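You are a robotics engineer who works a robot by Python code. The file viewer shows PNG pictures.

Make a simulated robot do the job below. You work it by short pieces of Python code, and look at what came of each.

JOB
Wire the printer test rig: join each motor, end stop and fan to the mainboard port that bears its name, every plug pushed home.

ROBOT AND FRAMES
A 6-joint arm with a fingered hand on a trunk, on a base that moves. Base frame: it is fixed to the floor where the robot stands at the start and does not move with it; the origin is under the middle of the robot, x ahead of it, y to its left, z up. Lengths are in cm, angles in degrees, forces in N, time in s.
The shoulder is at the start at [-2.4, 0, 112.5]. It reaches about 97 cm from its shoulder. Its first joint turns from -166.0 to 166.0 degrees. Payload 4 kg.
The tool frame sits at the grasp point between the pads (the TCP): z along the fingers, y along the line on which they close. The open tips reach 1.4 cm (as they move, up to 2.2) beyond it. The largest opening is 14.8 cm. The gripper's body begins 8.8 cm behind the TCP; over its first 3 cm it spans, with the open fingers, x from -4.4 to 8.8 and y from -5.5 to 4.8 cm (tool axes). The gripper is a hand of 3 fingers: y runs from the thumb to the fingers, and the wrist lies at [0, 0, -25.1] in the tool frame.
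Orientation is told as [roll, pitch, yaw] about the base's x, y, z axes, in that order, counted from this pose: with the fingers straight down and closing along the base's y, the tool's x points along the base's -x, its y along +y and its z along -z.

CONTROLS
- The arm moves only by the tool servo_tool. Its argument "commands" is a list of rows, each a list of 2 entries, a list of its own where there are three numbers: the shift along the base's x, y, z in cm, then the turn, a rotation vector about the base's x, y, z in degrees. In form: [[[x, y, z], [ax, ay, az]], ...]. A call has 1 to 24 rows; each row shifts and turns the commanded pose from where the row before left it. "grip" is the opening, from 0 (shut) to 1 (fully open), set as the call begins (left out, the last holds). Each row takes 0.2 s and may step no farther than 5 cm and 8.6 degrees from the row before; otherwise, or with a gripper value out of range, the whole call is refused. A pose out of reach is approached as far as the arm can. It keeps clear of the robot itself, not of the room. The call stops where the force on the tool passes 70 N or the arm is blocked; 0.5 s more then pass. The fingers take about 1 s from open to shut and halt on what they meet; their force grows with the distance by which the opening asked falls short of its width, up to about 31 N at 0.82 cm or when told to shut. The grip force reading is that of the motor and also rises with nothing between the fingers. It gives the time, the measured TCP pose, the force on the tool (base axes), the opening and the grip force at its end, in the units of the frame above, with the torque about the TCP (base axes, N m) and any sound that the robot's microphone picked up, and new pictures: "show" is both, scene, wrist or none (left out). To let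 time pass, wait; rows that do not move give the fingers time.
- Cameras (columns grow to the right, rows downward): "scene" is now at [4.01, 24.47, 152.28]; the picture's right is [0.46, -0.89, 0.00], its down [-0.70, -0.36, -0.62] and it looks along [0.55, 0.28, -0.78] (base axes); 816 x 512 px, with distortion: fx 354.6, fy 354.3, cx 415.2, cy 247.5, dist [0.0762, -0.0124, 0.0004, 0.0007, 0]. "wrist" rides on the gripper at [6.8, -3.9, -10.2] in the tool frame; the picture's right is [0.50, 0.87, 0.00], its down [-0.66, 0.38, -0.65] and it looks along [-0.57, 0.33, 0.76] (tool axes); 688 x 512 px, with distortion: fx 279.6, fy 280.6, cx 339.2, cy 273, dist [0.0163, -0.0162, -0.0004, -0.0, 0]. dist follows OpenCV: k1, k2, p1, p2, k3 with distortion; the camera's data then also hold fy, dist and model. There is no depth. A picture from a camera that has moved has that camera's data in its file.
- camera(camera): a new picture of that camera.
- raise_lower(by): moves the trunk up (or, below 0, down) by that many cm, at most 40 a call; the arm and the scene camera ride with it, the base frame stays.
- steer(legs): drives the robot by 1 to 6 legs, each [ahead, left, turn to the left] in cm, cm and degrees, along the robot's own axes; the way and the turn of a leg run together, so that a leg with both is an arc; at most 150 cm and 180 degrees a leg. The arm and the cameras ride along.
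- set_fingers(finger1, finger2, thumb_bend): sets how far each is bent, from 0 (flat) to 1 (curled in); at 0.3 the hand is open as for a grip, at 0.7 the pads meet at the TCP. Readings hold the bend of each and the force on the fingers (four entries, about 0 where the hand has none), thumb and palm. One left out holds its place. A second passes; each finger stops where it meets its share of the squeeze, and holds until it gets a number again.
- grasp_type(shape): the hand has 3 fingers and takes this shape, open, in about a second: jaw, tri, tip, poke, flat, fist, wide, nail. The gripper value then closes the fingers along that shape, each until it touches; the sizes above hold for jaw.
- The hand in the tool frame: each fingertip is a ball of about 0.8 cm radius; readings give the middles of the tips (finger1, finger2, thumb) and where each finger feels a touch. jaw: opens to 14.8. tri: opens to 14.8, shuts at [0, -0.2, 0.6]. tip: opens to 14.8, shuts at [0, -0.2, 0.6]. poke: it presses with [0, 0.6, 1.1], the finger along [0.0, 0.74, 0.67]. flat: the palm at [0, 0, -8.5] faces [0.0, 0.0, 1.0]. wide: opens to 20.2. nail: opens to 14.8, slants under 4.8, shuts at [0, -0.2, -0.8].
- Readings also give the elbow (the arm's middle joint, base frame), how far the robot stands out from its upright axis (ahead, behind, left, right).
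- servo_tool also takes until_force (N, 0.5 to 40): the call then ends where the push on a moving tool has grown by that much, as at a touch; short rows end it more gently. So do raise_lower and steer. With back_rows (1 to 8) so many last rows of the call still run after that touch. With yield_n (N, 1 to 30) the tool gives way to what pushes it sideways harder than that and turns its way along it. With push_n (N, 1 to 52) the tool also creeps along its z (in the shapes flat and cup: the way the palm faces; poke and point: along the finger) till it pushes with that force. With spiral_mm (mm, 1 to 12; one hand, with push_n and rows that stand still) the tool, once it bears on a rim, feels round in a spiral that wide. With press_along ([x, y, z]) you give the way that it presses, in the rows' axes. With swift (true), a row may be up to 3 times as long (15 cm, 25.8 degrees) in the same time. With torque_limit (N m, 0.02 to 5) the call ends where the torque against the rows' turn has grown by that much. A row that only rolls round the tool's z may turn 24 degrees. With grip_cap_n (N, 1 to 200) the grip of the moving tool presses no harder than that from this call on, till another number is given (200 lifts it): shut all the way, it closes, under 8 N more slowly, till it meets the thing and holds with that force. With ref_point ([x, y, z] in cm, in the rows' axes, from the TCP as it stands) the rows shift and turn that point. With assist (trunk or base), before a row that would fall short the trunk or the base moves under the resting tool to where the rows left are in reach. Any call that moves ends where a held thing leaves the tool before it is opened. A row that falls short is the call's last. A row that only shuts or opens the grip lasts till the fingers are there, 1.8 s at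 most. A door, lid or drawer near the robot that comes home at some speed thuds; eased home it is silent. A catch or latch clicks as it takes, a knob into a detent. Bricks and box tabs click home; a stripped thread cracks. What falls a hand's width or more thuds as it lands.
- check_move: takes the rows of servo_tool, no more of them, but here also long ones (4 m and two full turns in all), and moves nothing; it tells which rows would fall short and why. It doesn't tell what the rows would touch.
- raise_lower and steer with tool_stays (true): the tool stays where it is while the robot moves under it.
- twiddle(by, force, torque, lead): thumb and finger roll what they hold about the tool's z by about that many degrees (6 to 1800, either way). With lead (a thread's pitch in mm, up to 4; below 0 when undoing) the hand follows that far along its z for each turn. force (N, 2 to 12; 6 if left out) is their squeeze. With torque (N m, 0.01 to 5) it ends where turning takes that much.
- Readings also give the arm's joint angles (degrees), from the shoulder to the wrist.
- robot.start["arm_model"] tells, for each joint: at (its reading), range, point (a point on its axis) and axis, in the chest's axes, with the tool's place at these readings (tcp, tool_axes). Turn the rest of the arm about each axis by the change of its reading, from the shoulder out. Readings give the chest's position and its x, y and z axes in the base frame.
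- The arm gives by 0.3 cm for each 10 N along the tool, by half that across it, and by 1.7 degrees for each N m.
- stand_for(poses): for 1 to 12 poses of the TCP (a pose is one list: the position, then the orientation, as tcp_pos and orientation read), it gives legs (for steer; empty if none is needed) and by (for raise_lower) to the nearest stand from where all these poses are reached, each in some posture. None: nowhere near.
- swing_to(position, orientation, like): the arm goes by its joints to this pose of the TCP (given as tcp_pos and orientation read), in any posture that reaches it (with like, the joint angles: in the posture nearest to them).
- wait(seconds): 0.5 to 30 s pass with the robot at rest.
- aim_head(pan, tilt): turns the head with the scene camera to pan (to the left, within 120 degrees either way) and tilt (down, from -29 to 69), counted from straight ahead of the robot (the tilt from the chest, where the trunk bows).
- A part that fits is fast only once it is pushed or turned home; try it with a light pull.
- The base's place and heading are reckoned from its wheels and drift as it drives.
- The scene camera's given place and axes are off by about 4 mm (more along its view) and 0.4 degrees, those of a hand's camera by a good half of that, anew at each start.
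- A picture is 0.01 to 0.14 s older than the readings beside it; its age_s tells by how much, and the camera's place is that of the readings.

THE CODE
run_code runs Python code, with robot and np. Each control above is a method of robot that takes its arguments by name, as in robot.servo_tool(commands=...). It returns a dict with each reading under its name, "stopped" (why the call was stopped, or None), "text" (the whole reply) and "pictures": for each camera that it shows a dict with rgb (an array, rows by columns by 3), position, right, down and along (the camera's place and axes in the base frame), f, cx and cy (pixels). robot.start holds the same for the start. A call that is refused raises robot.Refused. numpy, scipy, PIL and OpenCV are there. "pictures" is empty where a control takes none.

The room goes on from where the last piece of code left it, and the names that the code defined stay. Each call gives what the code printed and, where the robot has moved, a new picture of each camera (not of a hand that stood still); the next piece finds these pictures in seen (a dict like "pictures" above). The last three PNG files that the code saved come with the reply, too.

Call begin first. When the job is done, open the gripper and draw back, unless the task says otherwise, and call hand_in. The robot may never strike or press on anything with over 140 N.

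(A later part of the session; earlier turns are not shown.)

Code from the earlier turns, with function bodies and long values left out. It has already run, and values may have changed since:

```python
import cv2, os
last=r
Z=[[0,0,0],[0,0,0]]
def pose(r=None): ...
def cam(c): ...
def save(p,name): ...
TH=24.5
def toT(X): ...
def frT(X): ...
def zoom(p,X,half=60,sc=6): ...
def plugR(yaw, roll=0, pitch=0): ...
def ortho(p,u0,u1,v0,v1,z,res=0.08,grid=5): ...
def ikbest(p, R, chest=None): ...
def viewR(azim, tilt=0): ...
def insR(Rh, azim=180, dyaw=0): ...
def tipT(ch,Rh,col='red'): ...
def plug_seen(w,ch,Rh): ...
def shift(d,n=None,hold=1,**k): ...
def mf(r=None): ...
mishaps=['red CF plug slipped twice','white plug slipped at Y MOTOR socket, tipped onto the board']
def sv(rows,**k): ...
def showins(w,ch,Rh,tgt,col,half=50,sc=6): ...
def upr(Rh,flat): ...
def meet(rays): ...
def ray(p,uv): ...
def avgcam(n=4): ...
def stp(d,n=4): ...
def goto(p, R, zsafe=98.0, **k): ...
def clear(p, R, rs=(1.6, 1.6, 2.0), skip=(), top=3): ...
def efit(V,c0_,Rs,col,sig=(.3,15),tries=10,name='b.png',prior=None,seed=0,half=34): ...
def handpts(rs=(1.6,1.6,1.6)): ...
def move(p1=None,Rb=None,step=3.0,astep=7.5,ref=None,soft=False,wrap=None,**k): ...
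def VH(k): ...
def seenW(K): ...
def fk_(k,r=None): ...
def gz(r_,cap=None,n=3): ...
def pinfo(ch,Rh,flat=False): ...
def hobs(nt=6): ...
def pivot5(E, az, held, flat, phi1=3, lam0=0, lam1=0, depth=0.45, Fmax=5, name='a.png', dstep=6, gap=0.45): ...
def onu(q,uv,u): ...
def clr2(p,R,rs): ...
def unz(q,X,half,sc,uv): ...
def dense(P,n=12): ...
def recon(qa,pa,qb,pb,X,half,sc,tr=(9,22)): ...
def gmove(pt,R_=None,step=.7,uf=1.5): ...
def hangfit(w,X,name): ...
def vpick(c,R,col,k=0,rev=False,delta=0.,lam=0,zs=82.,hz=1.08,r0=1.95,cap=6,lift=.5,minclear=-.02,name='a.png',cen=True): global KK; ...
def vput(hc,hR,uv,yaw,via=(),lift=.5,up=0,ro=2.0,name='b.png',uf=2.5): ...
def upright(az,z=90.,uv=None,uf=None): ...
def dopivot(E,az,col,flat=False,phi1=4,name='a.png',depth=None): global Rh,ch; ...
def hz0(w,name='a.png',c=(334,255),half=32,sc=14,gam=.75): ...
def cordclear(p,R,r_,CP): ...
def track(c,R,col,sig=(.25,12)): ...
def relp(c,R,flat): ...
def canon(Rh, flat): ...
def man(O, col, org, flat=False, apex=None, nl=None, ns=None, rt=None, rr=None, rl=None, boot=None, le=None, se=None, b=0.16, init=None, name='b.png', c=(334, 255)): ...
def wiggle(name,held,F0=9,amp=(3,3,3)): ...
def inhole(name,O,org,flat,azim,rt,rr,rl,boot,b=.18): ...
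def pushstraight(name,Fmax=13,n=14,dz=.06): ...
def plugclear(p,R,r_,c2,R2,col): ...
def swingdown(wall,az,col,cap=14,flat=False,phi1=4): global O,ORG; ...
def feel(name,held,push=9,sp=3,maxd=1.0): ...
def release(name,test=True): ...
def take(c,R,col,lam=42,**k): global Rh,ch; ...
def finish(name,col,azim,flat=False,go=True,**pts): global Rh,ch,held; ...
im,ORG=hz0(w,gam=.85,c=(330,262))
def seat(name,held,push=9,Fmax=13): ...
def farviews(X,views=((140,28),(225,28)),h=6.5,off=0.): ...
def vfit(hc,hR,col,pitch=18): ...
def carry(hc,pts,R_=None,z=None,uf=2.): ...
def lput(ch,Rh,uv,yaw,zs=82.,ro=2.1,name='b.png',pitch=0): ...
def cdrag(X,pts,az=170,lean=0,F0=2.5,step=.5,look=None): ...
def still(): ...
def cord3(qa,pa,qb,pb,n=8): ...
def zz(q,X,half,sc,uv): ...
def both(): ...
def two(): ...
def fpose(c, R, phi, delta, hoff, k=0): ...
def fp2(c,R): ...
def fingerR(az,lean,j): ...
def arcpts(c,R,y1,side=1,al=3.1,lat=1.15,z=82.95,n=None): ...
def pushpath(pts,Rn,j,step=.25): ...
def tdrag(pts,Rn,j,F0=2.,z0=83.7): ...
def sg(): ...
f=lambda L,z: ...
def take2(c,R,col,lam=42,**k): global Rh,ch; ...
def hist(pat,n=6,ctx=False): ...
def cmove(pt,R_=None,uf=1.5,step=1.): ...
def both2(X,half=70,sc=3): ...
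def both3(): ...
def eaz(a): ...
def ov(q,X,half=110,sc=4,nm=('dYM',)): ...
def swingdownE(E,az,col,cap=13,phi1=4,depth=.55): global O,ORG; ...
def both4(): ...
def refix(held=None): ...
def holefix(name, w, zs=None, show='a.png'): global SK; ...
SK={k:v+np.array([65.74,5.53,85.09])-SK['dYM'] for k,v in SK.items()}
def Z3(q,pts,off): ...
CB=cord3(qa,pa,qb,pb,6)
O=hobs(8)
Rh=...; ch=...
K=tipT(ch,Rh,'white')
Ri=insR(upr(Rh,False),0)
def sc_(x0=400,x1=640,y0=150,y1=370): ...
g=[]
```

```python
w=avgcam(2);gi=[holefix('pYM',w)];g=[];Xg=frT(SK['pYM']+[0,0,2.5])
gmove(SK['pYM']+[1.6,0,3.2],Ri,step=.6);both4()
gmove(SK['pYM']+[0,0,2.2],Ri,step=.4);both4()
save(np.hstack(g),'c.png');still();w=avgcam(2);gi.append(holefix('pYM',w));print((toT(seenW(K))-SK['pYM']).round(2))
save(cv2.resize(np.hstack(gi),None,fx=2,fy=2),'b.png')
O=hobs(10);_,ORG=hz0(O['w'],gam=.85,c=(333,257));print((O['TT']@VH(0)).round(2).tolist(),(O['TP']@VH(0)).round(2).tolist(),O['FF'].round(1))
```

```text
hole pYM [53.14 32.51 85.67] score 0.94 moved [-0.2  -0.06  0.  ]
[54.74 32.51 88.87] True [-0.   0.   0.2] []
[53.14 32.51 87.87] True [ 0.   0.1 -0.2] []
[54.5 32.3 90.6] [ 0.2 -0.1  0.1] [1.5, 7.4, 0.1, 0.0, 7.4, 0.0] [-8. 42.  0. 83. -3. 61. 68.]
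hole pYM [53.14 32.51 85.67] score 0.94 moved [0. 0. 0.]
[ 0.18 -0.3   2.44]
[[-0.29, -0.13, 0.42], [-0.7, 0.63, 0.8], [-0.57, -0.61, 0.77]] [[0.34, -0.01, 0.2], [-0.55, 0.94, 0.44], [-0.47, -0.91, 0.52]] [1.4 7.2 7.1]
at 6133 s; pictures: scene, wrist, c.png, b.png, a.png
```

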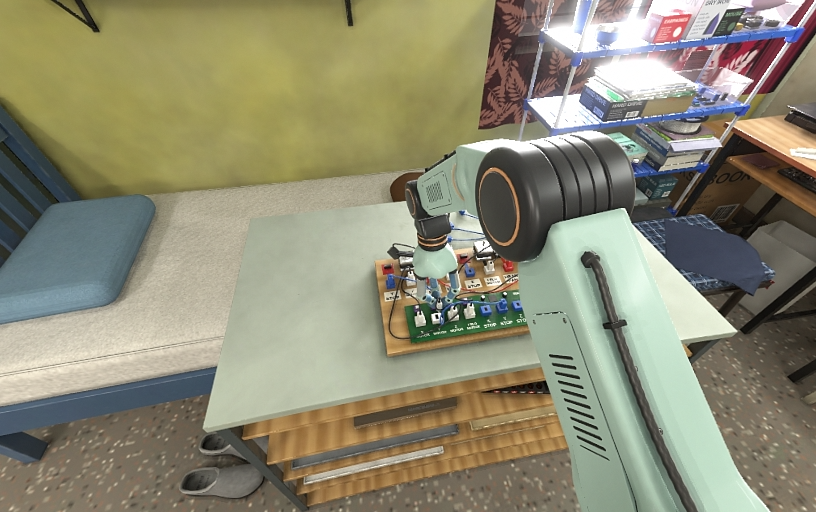

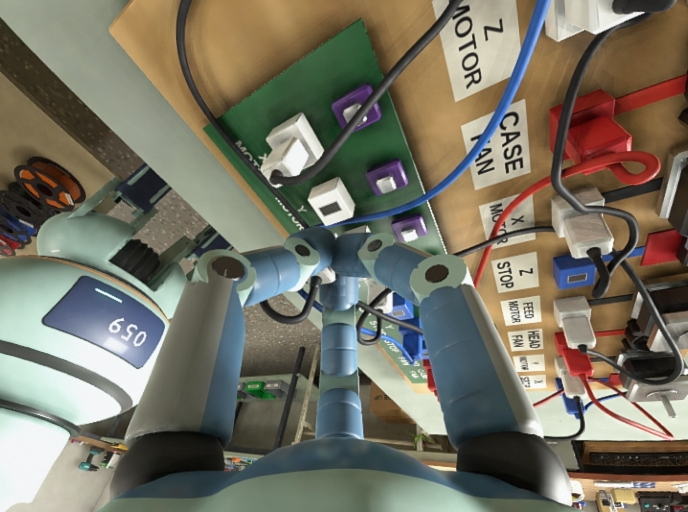

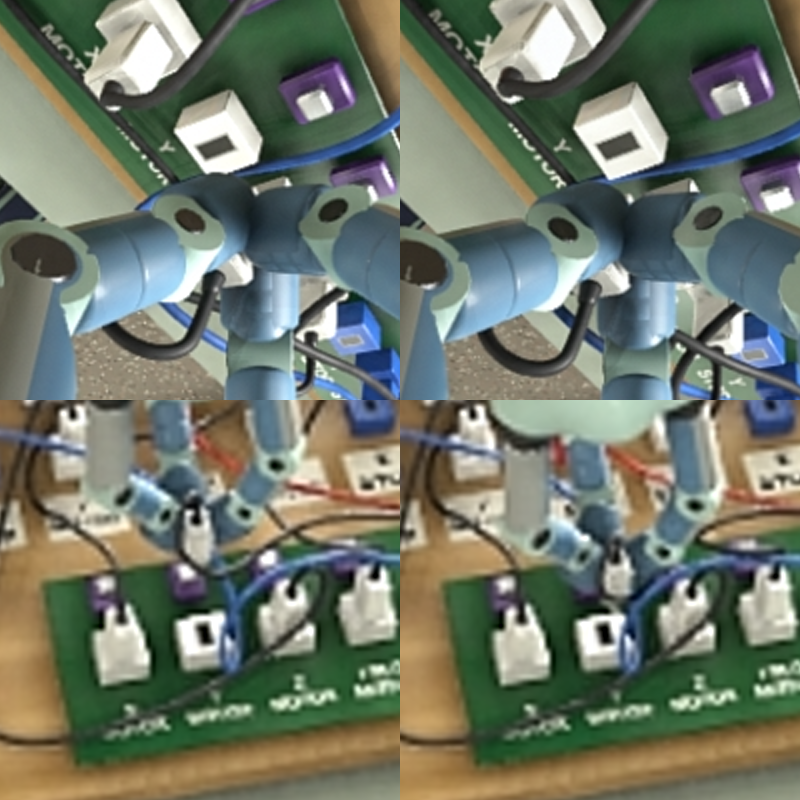

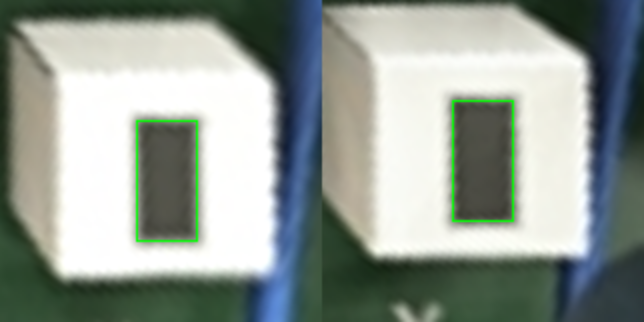

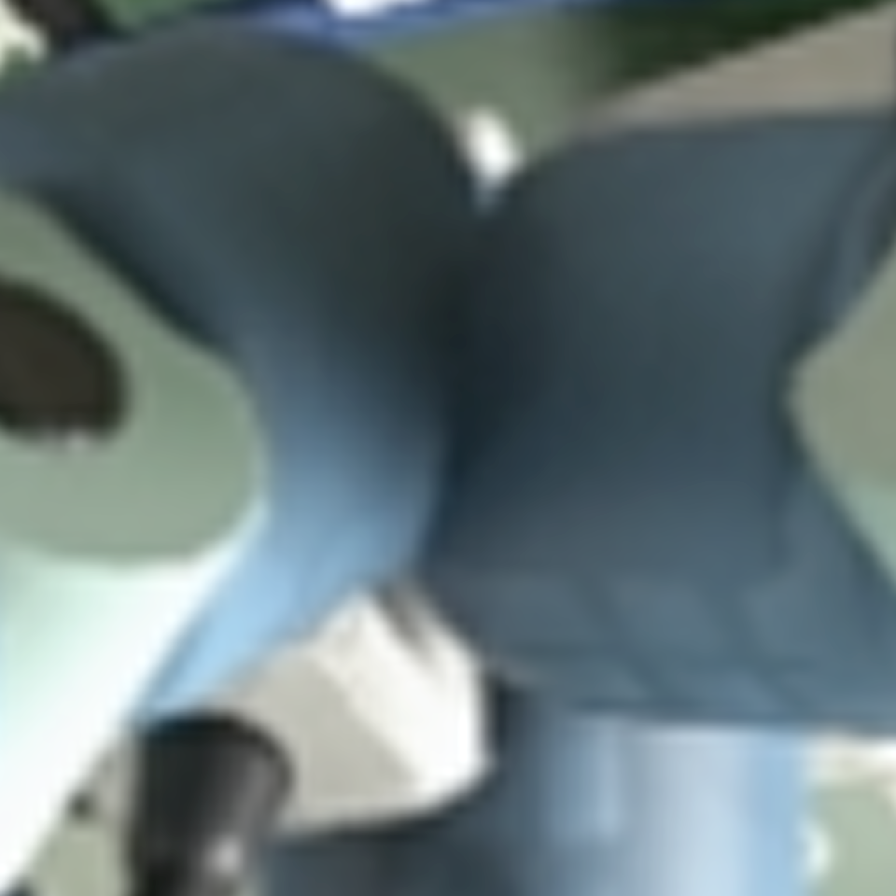

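```python
ch,Rh=man(O,'white',ORG,False,c=(333,257),name='c.png',apex=(486,106),ns=(524,160),rt=(308,642),rr=(430,792),boot=(208,768),le=(350,822))
held=(ch,Rh,'white');K=tipT(ch,Rh,'white');Ri=insR(upr(Rh,False),0);print(np.round(pinfo(ch,Rh),2),clear(frT(SK['pYM']-[0,0,.8])-Ri@K,Ri,(.4,1.,1.),skip=('pYM',),top=2))
p_,R_=pose();move(p_+R_@K-Ri@K,Ri,ref=K,step=.5,astep=2,wrap=0);sv([Z]*3)
for i in range(2):
    w=avgcam(2);holefix('pYM',w);e=toT(seenW(K))-SK['pYM'];print(e.round(2));shift(frT([0,0,1.5]-e),n=2,hold=3)
w=avgcam(2);holefix('pYM',w);e=toT(seenW(K))-SK['pYM'];print(e.round(2),mf().round(1))
s=np.mean([cam('scene')['rgb'].astype(float) for i in range(4)],0).astype(np.uint8);q=dict(cam('scene'));q['rgb']=s
save(np.hstack([zoom(w,Xg,80,5)[0],zoom(q,Xg,25,16)[0]]),'a.png')
```

```text
2.2 {'c': [-1.03, 0.0, 0.84], 'phi': 14.8, 'yaw': -3.0, 'roll': 0.5} tip [-0.56 -0.09  2.63] T [[-0.22, 0.15, 0.82], [0.01, -0.62, 0.34], [0.08, 0.61, 0.46]] sd [0.03 0.03 0.04 1.18 1.05 2.88] [0.0, 0.3, -0.5, 0.4, 0.3, 0.8, 0.9, -0.7, -0.1, -0.6, 0.6, 0.3, 0.2, -0.7, -0.5, -0.2, 0.2, 0.5, -0.2]
[ 0.22  0.6  14.66] [(0.02, 'pXMplug', 'th3'), (0.32, 'pZMplug', 'f23')]
hole pYM [53.06 32.61 85.67] score 0.94 moved [-0.08  0.1   0.  ]
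[ 0.26 -0.37  2.39]
hole pYM [53.2  32.63 85.67] score 0.9 moved [0.14 0.02 0.  ]
[-0.06  0.01  1.37]
hole pYM [53.16 32.57 85.67] score 0.93 moved [-0.04 -0.06  0.  ]
[0.01 0.1  1.59] [0.2 0.3 0.1]
at 6137 s; pictures: scene, wrist, c.png, a.png
```

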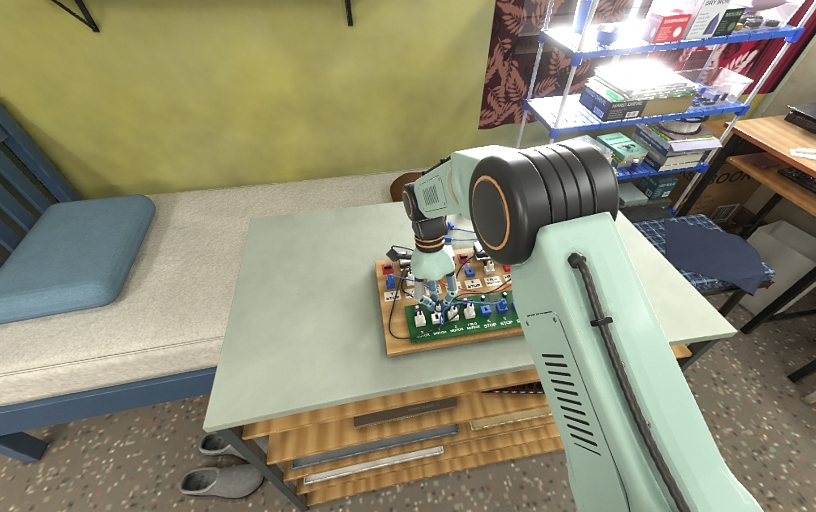

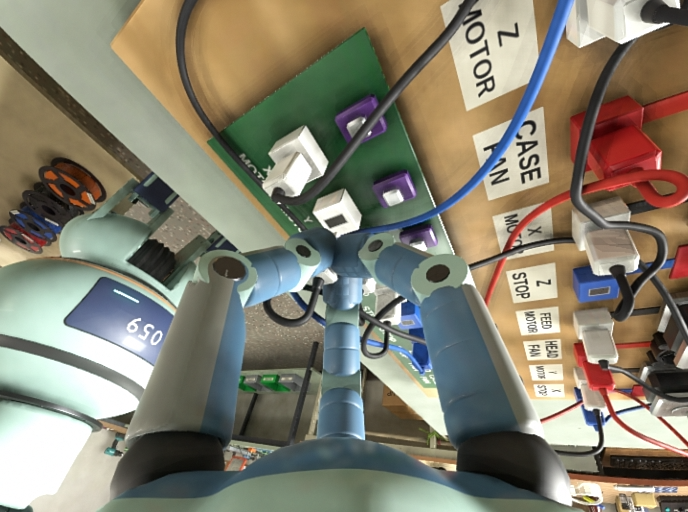

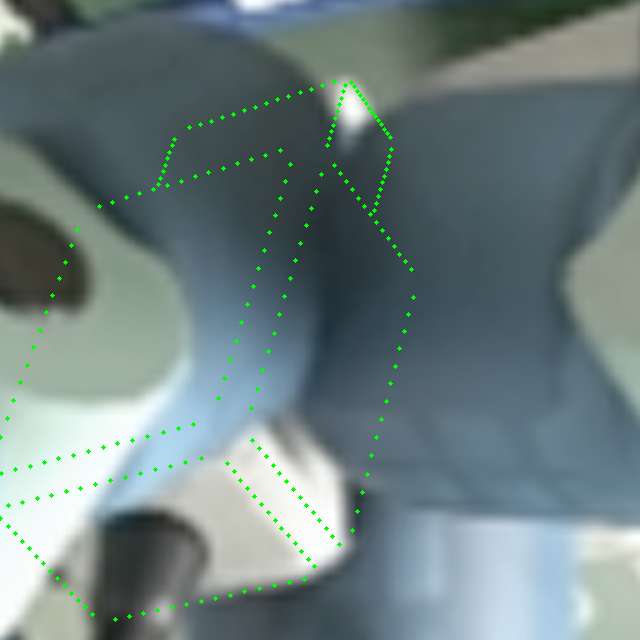

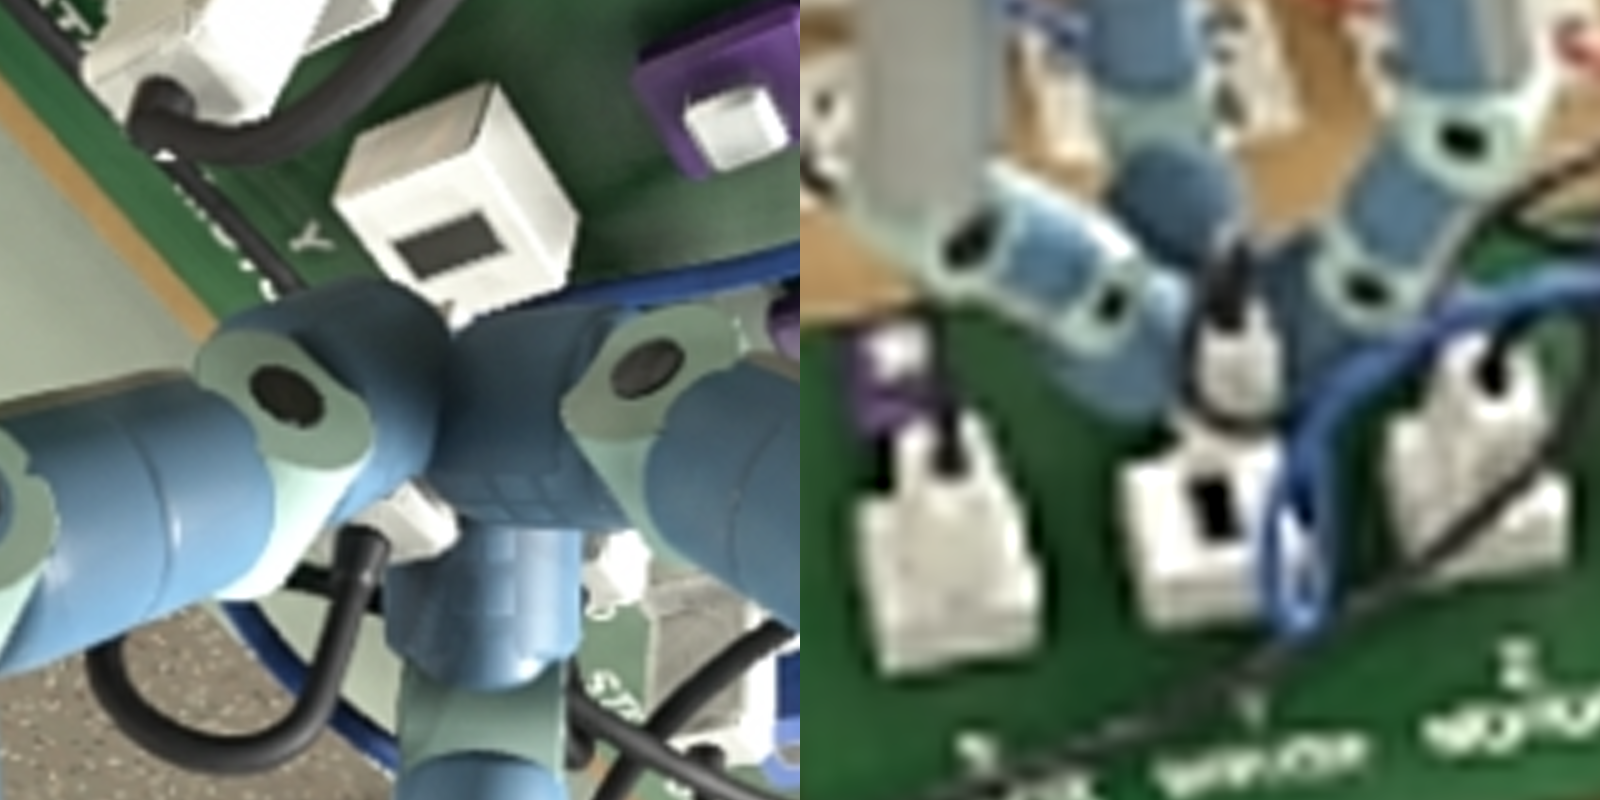

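```python
shift(frT([0,-.08,-1.25]),n=4,hold=3);w=avgcam(2);print((toT(seenW(K))-SK['pYM']).round(2),mf().round(1));fk_(0)
save(np.hstack([zoom(w,plug_seen(w,ch,Rh)[0],44,7)[0],showins(w,ch,Rh,frT(SK['pYM']),'white',44,7)]),'b.png')
```

```text
[-0.04  0.01  0.32] [ 0.2  0.  -0.1]
tips [[0.34, -0.01, 0.2], [-0.43, 0.83, 0.39], [-0.42, -0.73, 0.47]] touch [[-0.3, -0.1, 0.36], [-0.47, 0.71, 0.62], [-0.46, -0.59, 0.48]] ff [3.5, 6.1, 6.3] gf 8.4 F [ 0.2  0.  -0.1]
at 6138 s; pictures: scene, wrist, b.png
```

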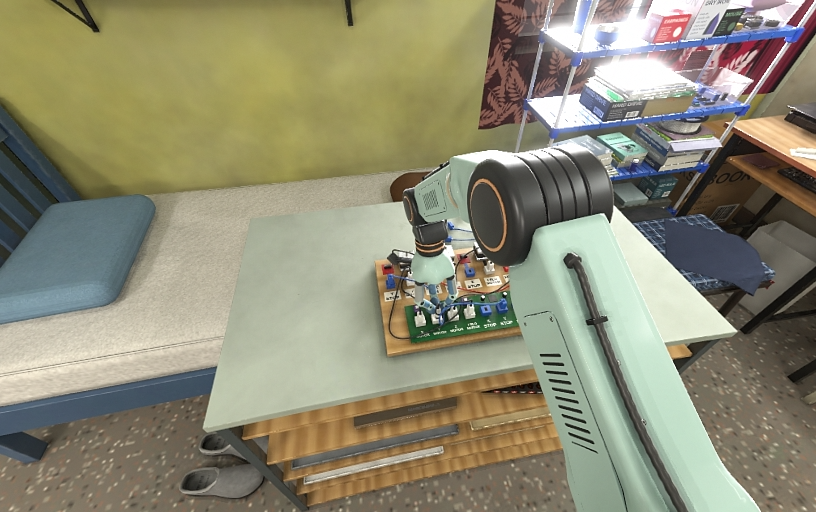

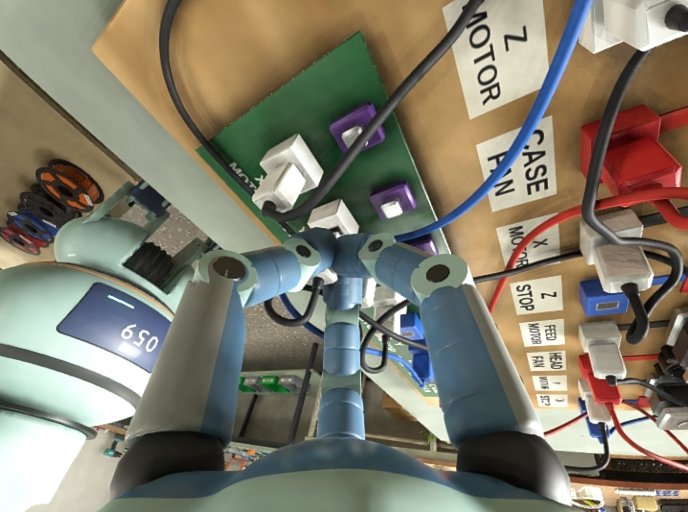

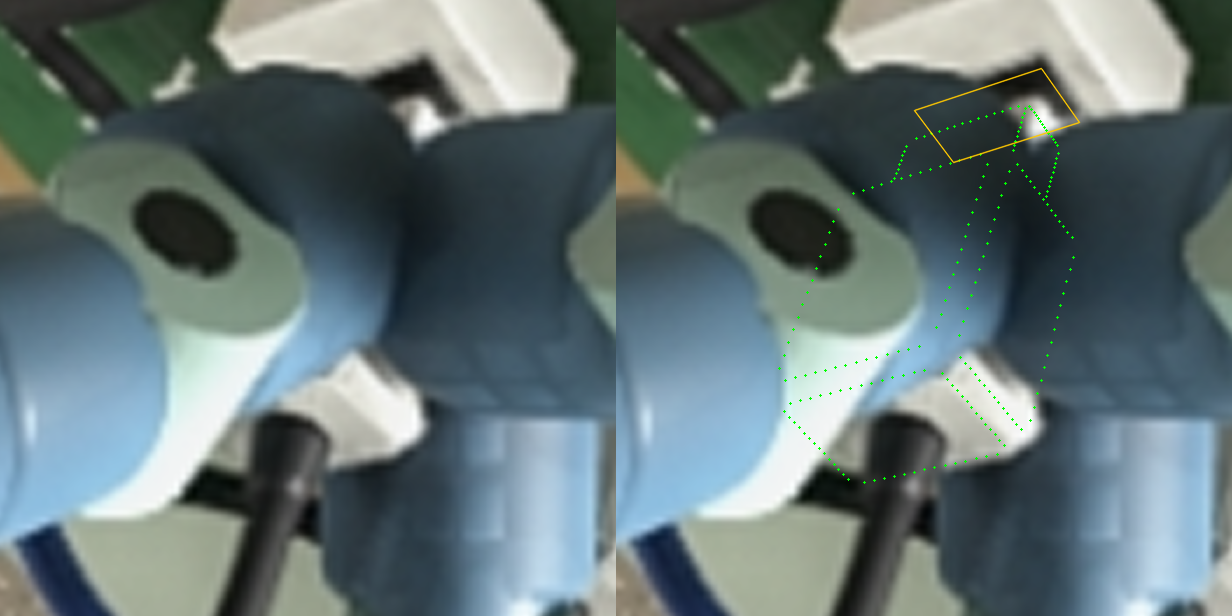

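```python
sn=seat('pYM',held);print(sn)
```

```text
touch [-0.05  0.    0.01] [0.4 0.4 2. ]
['stopped in row 4: the held thing left the tool; the commanded pose is now the measured one']
after [ 0.38  0.21 -0.94] [3.9 2.1 5.2]
tips [[0.56, -0.02, 0.7], [-0.11, 0.83, 0.74], [-0.33, -0.42, 0.48]] touch [None, None, [-0.31, -0.27, 1.07]] ff [0.0, 0.0, 9.6] gf 11.6 F [3.9 2.1 5.2]
recentred [ 0.36  0.2  -0.94] [-0.44 -0.16  0.  ] [3.8 1.1 3.9]
[[3.9, 1.5, 3.5], [2.8, 0.2, 5.8], [3.3, 1.5, 7.7], [2.7, 1.4, 7.8], [3.1, 1.5, 7.6], [2.6, 1.6, 10.1], [2.7, 1.9, 11.8], [2.3, 2.2, 12.8], [2.0, 1.6, 15.2]] snap False
tips [[0.66, -0.04, 0.67], [-0.06, 0.78, 0.73], [-0.26, -0.38, 0.56]] touch [] ff [0.1, 0.1, 0.0] gf 12.1 F [ 2.   1.6 15.2]
recentred [-0.12  0.1  -0.77] [-0.2  -0.07  0.  ] [6.2 1.8 3.7]
[[6.3, 2.0, 4.0], [7.2, 1.8, 5.3], [7.8, 3.0, 6.4], [8.6, 3.6, 6.6], [7.2, 3.7, 8.9], [8.6, 3.7, 8.7], [8.8, 3.6, 11.8], [6.7, 3.6, 12.1], [8.4, 3.4, 14.2]] snap False
tips [[0.66, -0.04, 0.67], [-0.06, 0.78, 0.73], [-0.26, -0.38, 0.56]] touch [None, None, [-0.14, -0.15, 0.75]] ff [0.0, 0.0, 26.0] gf 11.6 F [ 8.4  3.4 14.2]
False
at 6174 s; pictures: scene, wrist, a.png
```

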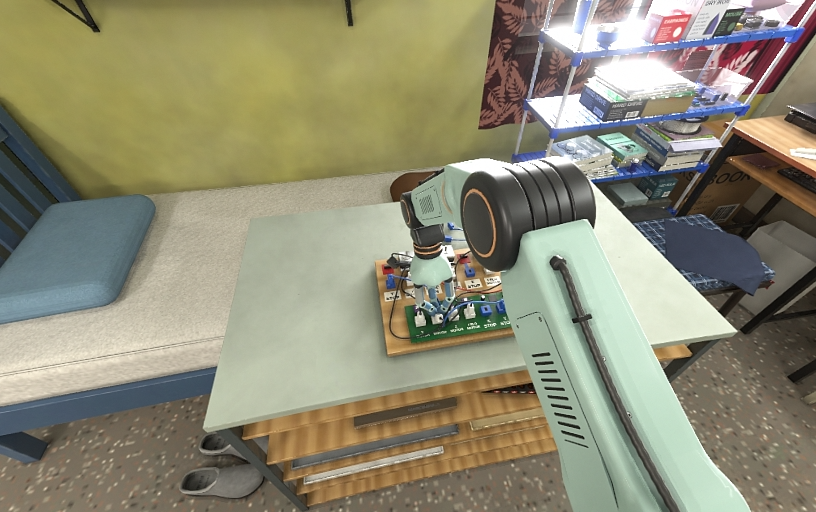

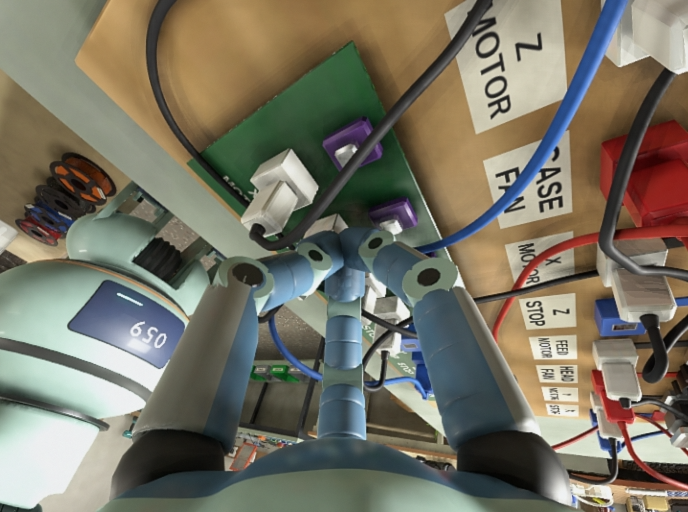

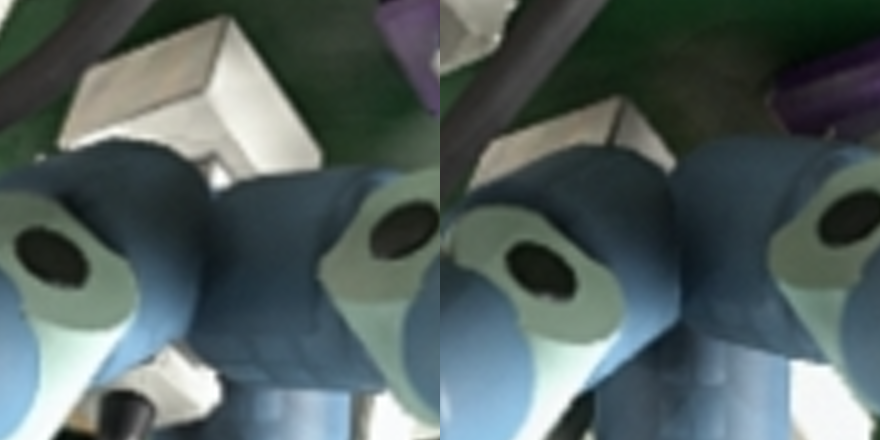

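```python
mishaps.append('white YM plug squeezed out at the Y MOTOR port; fingers then pressed there with ~15 N (thumb 26 N)')
stp([.2,.08,.4],2);print(mf().round(1));shift(frT([.3,0,1.]),n=3,hold=2);print(mf().round(1));shift([0,0,3.5],n=6,hold=2,until_force=2.);still();gz(2.8,200)
Xc=frT(SK['pYM']+[0,0,1.]);qa=avgcam(3);move(frT([53,32.5,94]),viewR(180,15),step=2);qb=avgcam(3);move(frT([53,33,94]),viewR(125,20),step=2);qc=avgcam(3)
save(np.hstack([zoom(q,Xc,100,3)[0] for q in (qa,qb,qc)]),'a.png')
```

```text
[1.7 0.7 7.1]
[ 0.3  0.1 -0.1]
[54.5 32.7 91.5] [-0.1  0.   0.1] [0.0, 0.0, 0.0, 0.0, 0.0, 0.0] [-8. 45.  0. 76. -3. 70. 71.]
at 6186 s; pictures: scene, wrist, a.png
```

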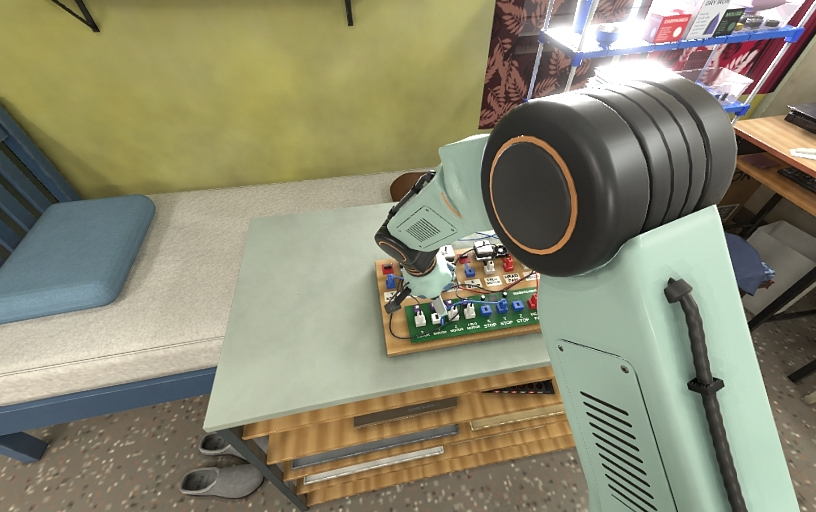

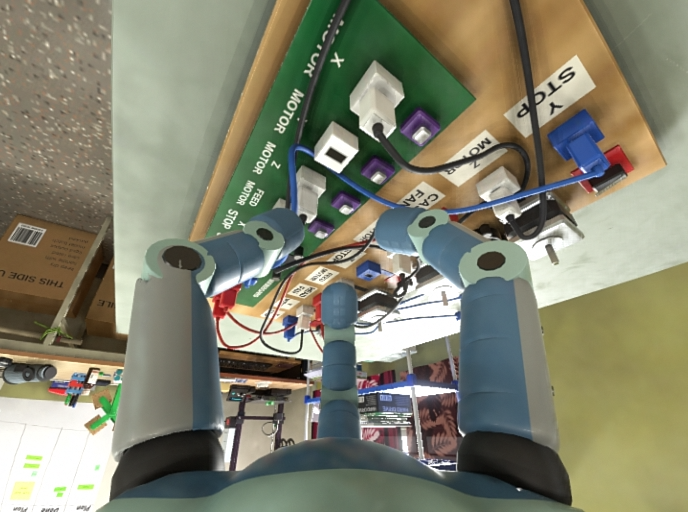

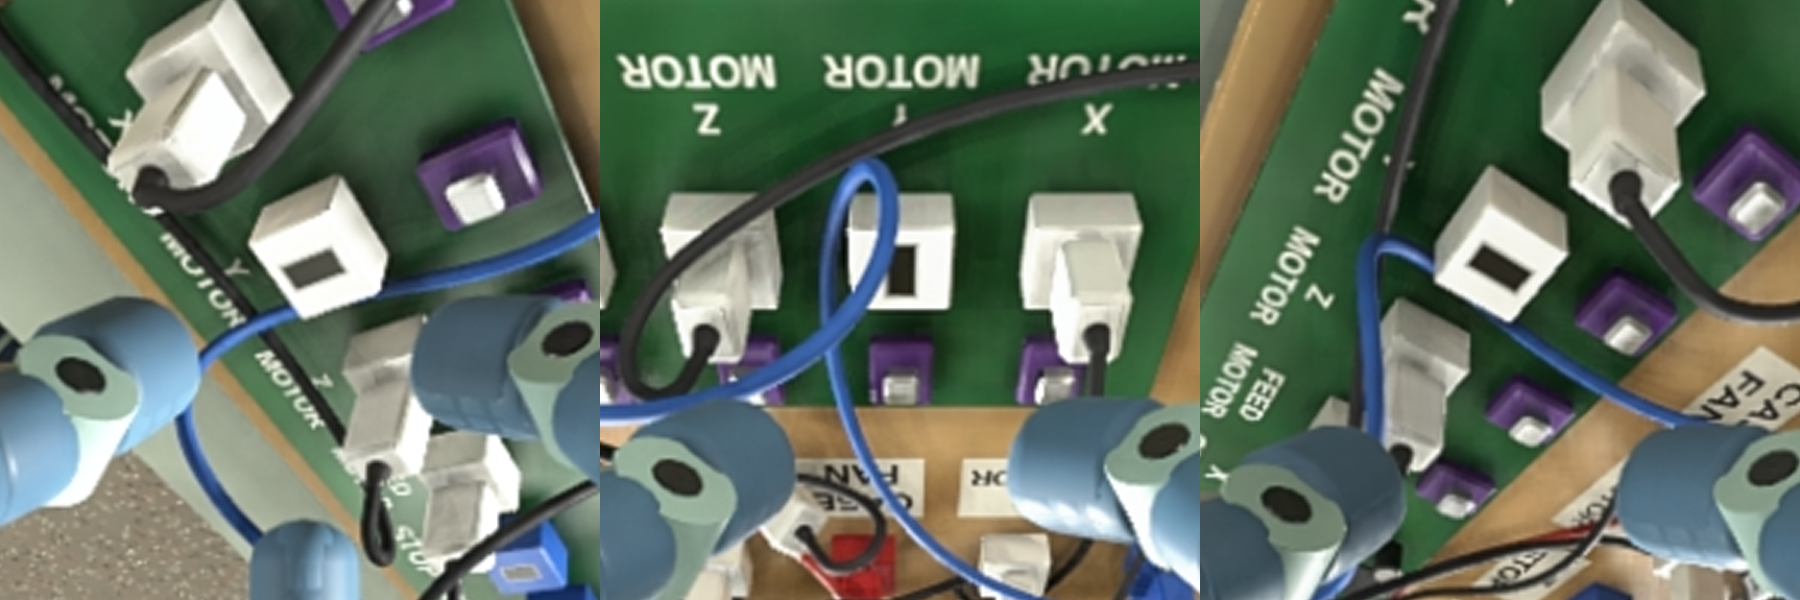

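```python
move(frT([58,29,98]),viewR(170,12),step=2);move(frT([64,28,97]),viewR(180,14),step=2);qa=avgcam(3)
move(frT([63,27,96]),viewR(240,20),step=2);qb=avgcam(3);Xc=frT([62,27,85])
save(np.hstack([zoom(q,Xc,110,4)[0] for q in (qa,qb)]),'a.png')
move(frT([62,18,104]),viewR(180,10),step=3);w=avgcam(3);save(ortho(w,46,78,-4,44,85.5,res=.04),'b.png')
```

```text
at 6194 s; pictures: scene, wrist, a.png, b.png
```

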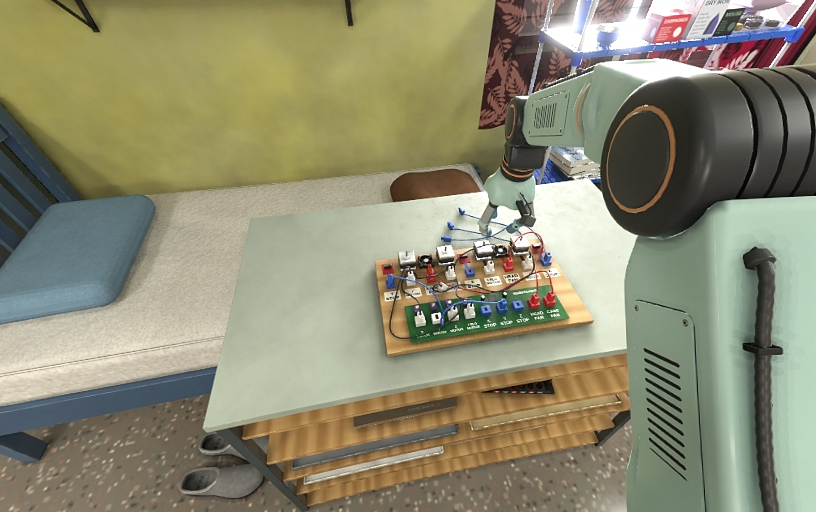

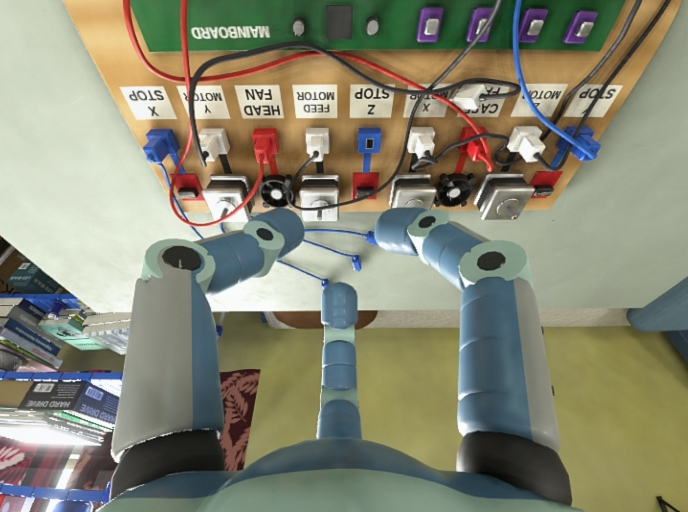

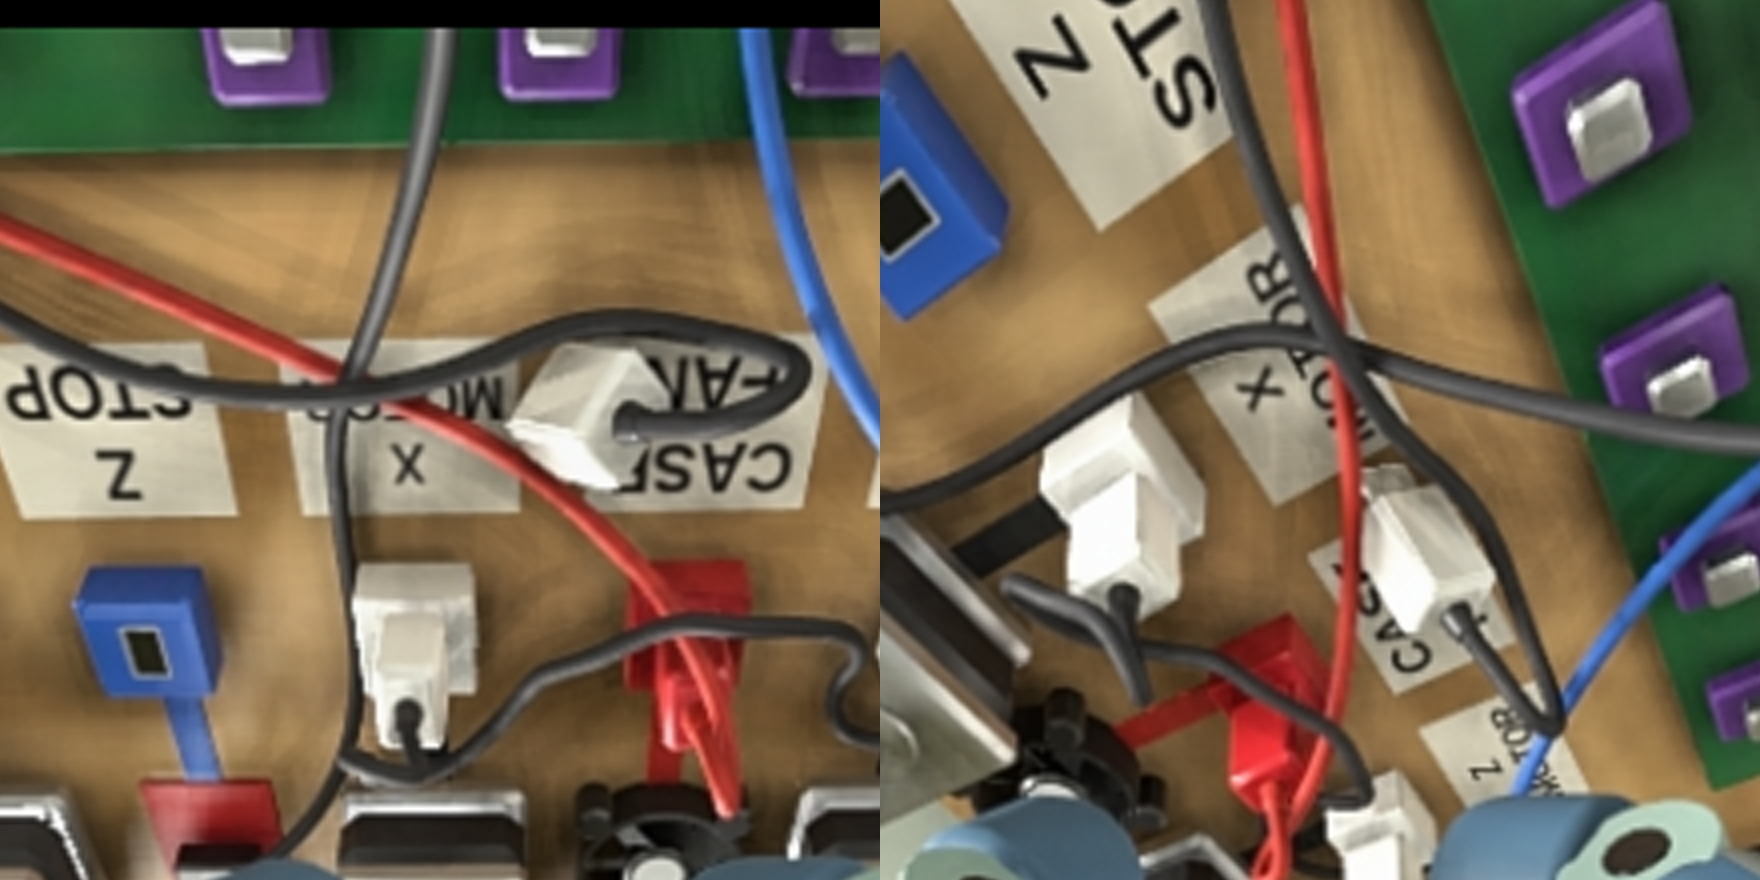

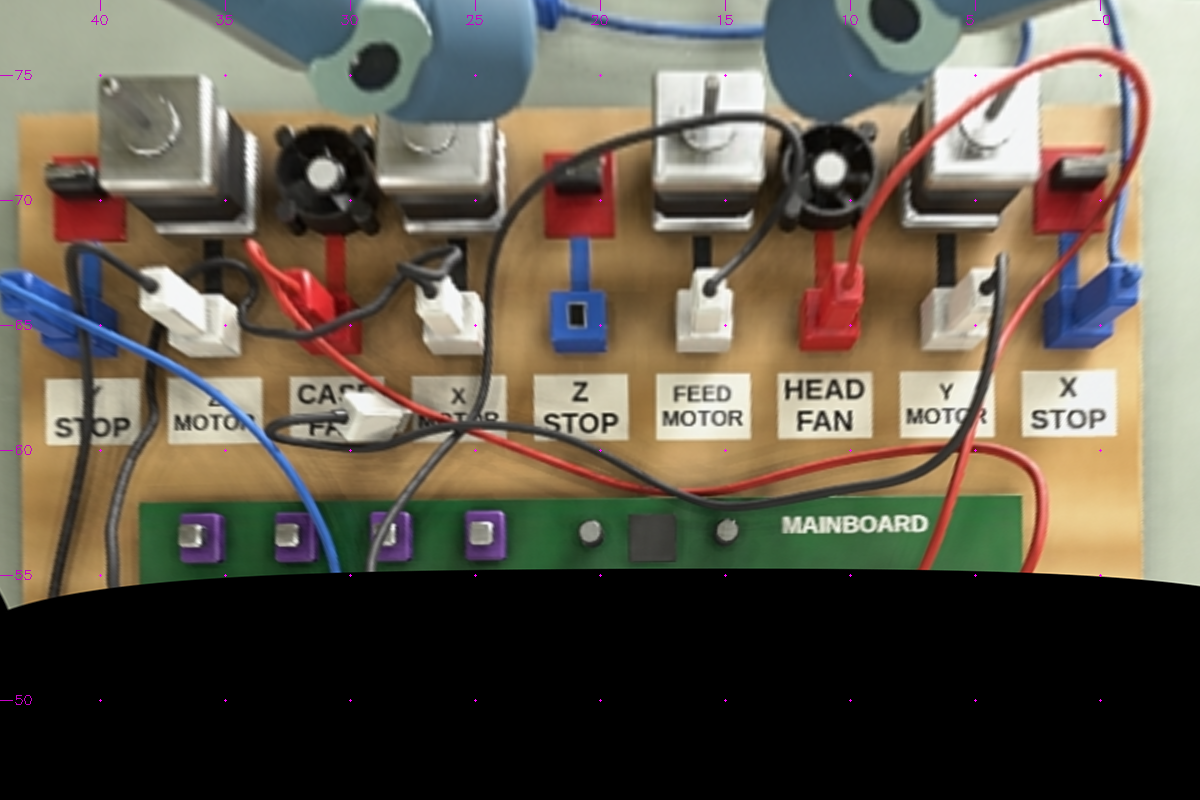

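```python
Xp=meet([ray(qa,zz(qa,Xc,110,4,(622,420))),ray(qb,zz(qb,Xc,110,4,(1455-880,612)))]);Xp=Xp[0] if isinstance(Xp,tuple) else Xp;print('boot',toT(Xp).round(2))
Xn=frT([61.5,29,85.3]);move(frT([62,29,99]),viewR(130,18),step=3);move(frT([62,29.5,94.5]),viewR(130,20),step=2);qc=avgcam(3)
V=[qa,qb,qc];Rs=[]
for ya in (-90,-110,-70):
  for pt in (55,70):
    for ro in (0,45,90,135): Rs.append(plugR(TH+ya,ro,pt))
c,R=efit(V,Xp+frT([0,-.45,-.95]),Rs,'white',sig=(.25,12),tries=12,half=34);print(toT(R[:,0]).round(2),toT(R[:,1]).round(2),toT(R[:,2]).round(2),toT(c+R[:,0]*1.85).round(2))
```

```text
boot [60.95 29.75 86.79]
efit [(-117, [61.32, 29.33, 85.72], [-61.0, 55.0, 165.0]), (-116, [61.32, 29.32, 85.73], [-61.0, 55.0, 165.0]), (-115, [61.32, 29.33, 85.72], [-61.0, 55.0, 166.0])]
[ 0.28 -0.5  -0.82] [ 0.75  0.65 -0.14] [ 0.61 -0.57  0.55] [61.83 28.41 84.2 ]
at 6196 s; pictures: scene, wrist, b.png
```

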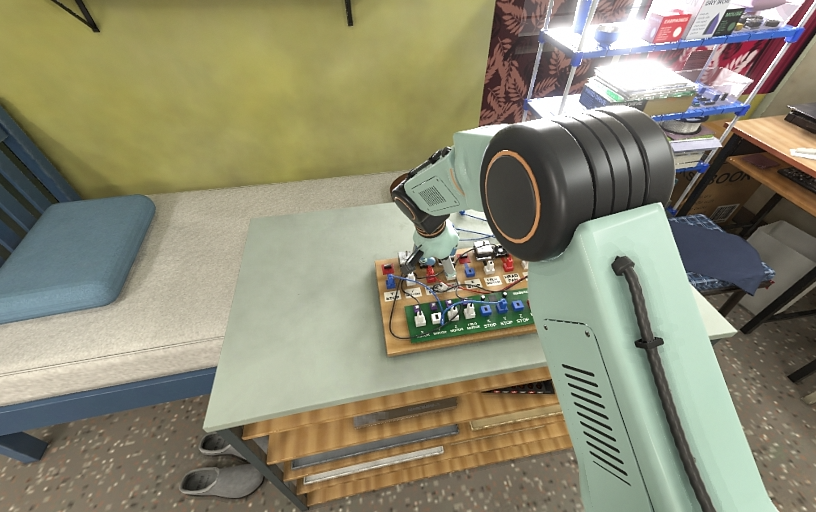

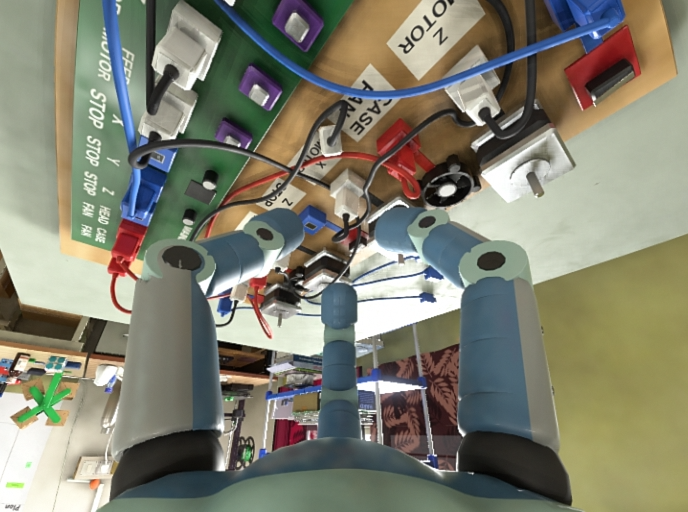

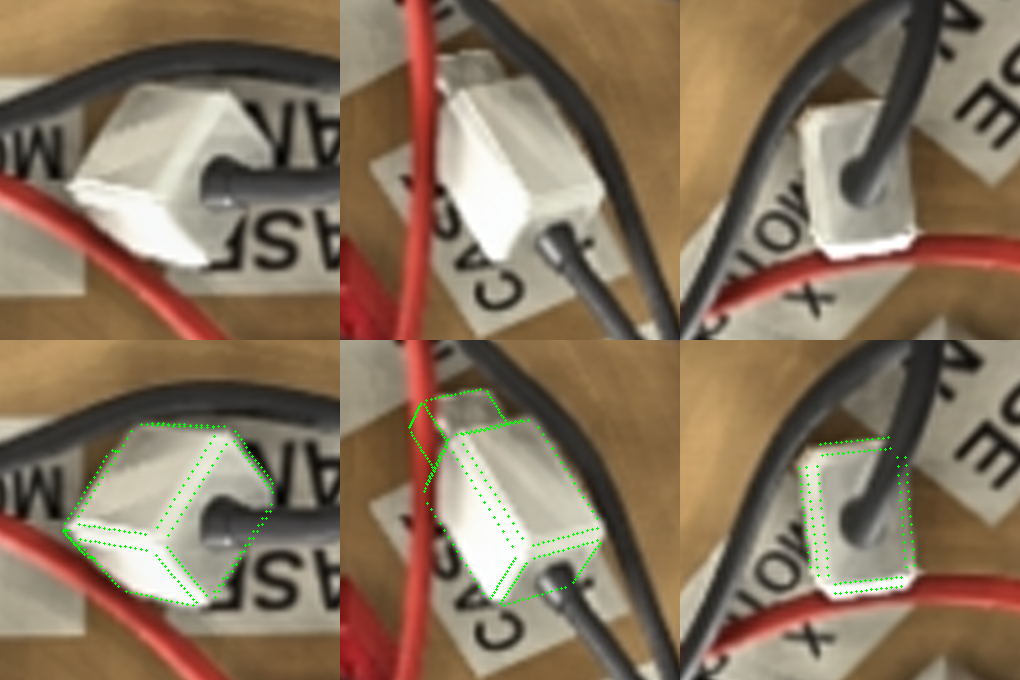

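```python
Wp=(c,R)
def Z4(q,pts,off): return [zz(q,Xc,110,4,(p[0]-off,p[1])) for p in pts]
CR=cord3(qa,Z4(qa,((200,315),(380,400),(470,440),(560,500),(640,570),(700,660)),0),qb,Z4(qb,((1290,10),(1300,100),(1325,280),(1345,420),(1350,560),(1340,700),(1310,800)),880),5);print(CR[::3].round(1).tolist())
CW=cord3(qa,Z4(qa,((140,385),(300,400),(440,375),(560,330),(650,320),(780,350),(800,380),(750,420),(640,425)),0),qb,Z4(qb,((1215,0),(1250,150),(1310,310),(1390,430),(1470,510),(1520,620),(1555,720),(1520,700),(1470,630)),880),5);print(CW[::3].round(1).tolist())
CF_=cord3(qa,Z4(qa,((440,40),(410,200),(365,350),(338,450),(345,570),(352,700)),0),qb,Z4(qb,((1750,440),(1560,410),(1400,368),(1290,338),(1180,355),(1060,420),(940,485)),880),5);print(CF_[::4].round(1).tolist())
def cclear(p,R_,r_,C):
    S=handpts((r_,)*3)[:36];Q=np.array([toT(x) for x in S[:,:3]@R_.T+p]);d=np.linalg.norm(Q[:,None]-C[None,:,:3],axis=2)-S[:,3:4]-.17;return [round(float(d[k*12:k*12+12].min()),1) for k in range(3)]
for phi in (8,15,25,35):
    p_,R_=fpose(c,R,phi,.5,.1);print(phi,ikbest(p_,R_),clear(p_,R_,(1.6,)*3),'red',cclear(p_,R_,1.6,CR),'own',cclear(p_,R_,1.6,CW[:-8]),'fm',cclear(p_,R_,1.6,CF_),'blue',cclear(p_,R_,1.6,CB),plugclear(p_,R_,1.6,c,R,'white'))
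print(np.array([toT(x) for x in handpts((1.6,)*3)[[0,12,24],:3]@R_.T+p_]).round(1))
```

```text
[[60.3, 23.3, 84.7, 0.0], [60.9, 24.9, 84.9, 0.1], [61.4, 26.3, 85.2, 0.1], [61.7, 27.1, 85.3, 0.1], [62.0, 28.0, 85.9, 0.1], [62.5, 28.9, 86.0, 0.1], [63.0, 29.7, 86.4, 0.1], [63.5, 30.4, 86.9, 0.1], [64.2, 31.1, 87.4, 0.2]]
[[60.7, 22.5, 86.2, 0.0], [61.0, 23.9, 85.8, 0.1], [60.8, 25.3, 86.2, 0.0], [60.9, 26.6, 85.5, 0.0], [60.4, 27.8, 86.1, 0.0], [60.2, 28.8, 85.7, 0.0], [60.3, 29.7, 85.2, 0.0], [60.3, 30.6, 85.3, 0.0], [60.3, 31.7, 85.9, 0.1], [60.1, 32.0, 87.3, 0.1], [60.2, 32.1, 87.5, 0.0], [60.6, 31.8, 87.2, 0.0], [60.4, 31.1, 88.0, 0.1], [60.4, 30.2, 88.1, 0.0]]
[[56.5, 27.4, 88.6, 0.1], [57.8, 27.0, 87.7, 0.0], [59.4, 26.3, 86.6, 0.0], [61.1, 25.6, 85.3, 0.0], [62.8, 25.1, 84.5, 0.0], [64.5, 24.9, 84.3, 0.1], [66.9, 24.8, 84.2, 0.2]]
8 (array([-14.,  46.,   0.,  87., -43.,  44., 154.]), True) [(1.13, 'board', 'th0'), (1.35, 'dXMplug', 'f12'), (1.55, 'dCFplug', 'th2')] red [0.2, 0.9, 0.1] own [1.4, -0.9, 0.9] fm [2.3, 0.9, 3.8] blue [4.3, 1.9, -0.3] (-0.15, 24)
15 (array([-12.,  46.,   0.,  83., -31.,  46., 142.]), True) [(0.97, 'dXMplug', 'f12'), (1.14, 'board', 'th0'), (1.48, 'dCFplug', 'th3')] red [0.1, 0.9, 0.1] own [1.3, -0.9, 0.9] fm [2.1, 0.8, 3.8] blue [4.4, 1.9, 0.1] (-0.15, 24)
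25 (array([ -8.,  48.,   0.,  76., -17.,  52., 127.]), True) [(0.41, 'dXMplug', 'f13'), (1.16, 'board', 'th0'), (1.3, 'dCFplug', 'th3')] red [-0.2, 1.0, 0.1] own [1.2, -0.9, 0.9] fm [1.9, 0.7, 3.8] blue [4.5, 2.1, 0.7] (-0.15, 12)
35 (array([ -5.,  52.,   0.,  68.,  -5.,  60., 117.]), True) [(-0.06, 'dXMplug', 'f13'), (1.09, 'dCFplug', 'th3'), (1.19, 'board', 'th0')] red [-0.4, 1.0, 0.1] own [1.1, -0.8, 0.9] fm [1.7, 0.7, 3.8] blue [4.5, 2.2, 1.3] (-0.15, 12)
[[62.7 27.8 86.1]
 [60.1 28.7 86.3]
 [62.2 30.5 85.9]]
at 6196 s; pictures: none, as the robot has not moved
```

```python
KK=0;gz(2.5,200);gz(1.85);c,R=Wp
p_,Rg=fpose(c,R,12,.62,.08);zt_=Rg[:,2]
goto(p_-zt_*7,Rg);move(p_-zt_*3.2,Rg,step=1.);sv([Z]*3);w1=avgcam(3)
shift(zt_*1.3,n=3,hold=3);w2=avgcam(3);print(mf().round(1),last['finger forces'])
c2,R2=efit([w1,w2],c,[R],'white',sig=(.15,4),tries=6,half=40,prior=lambda c_,R_:.5*((c_-c)@np.array(w2['along'])/.1)**2);print(toT(c2-c).round(2))
```

```text
[ 0.1 -0.1 -0. ] [0.0, 0.0, 0.0, 0.0, 0.0, 0.0]
efit [(-64, [61.42, 29.35, 85.77], [-60.0, 58.0, -19.0]), (-63, [61.41, 29.36, 85.81], [-57.0, 59.0, -19.0]), (-63, [61.35, 29.28, 85.67], [-57.0, 58.0, -18.0])]
[0.09 0.02 0.05]
at 6206 s; pictures: scene, wrist, b.png
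```

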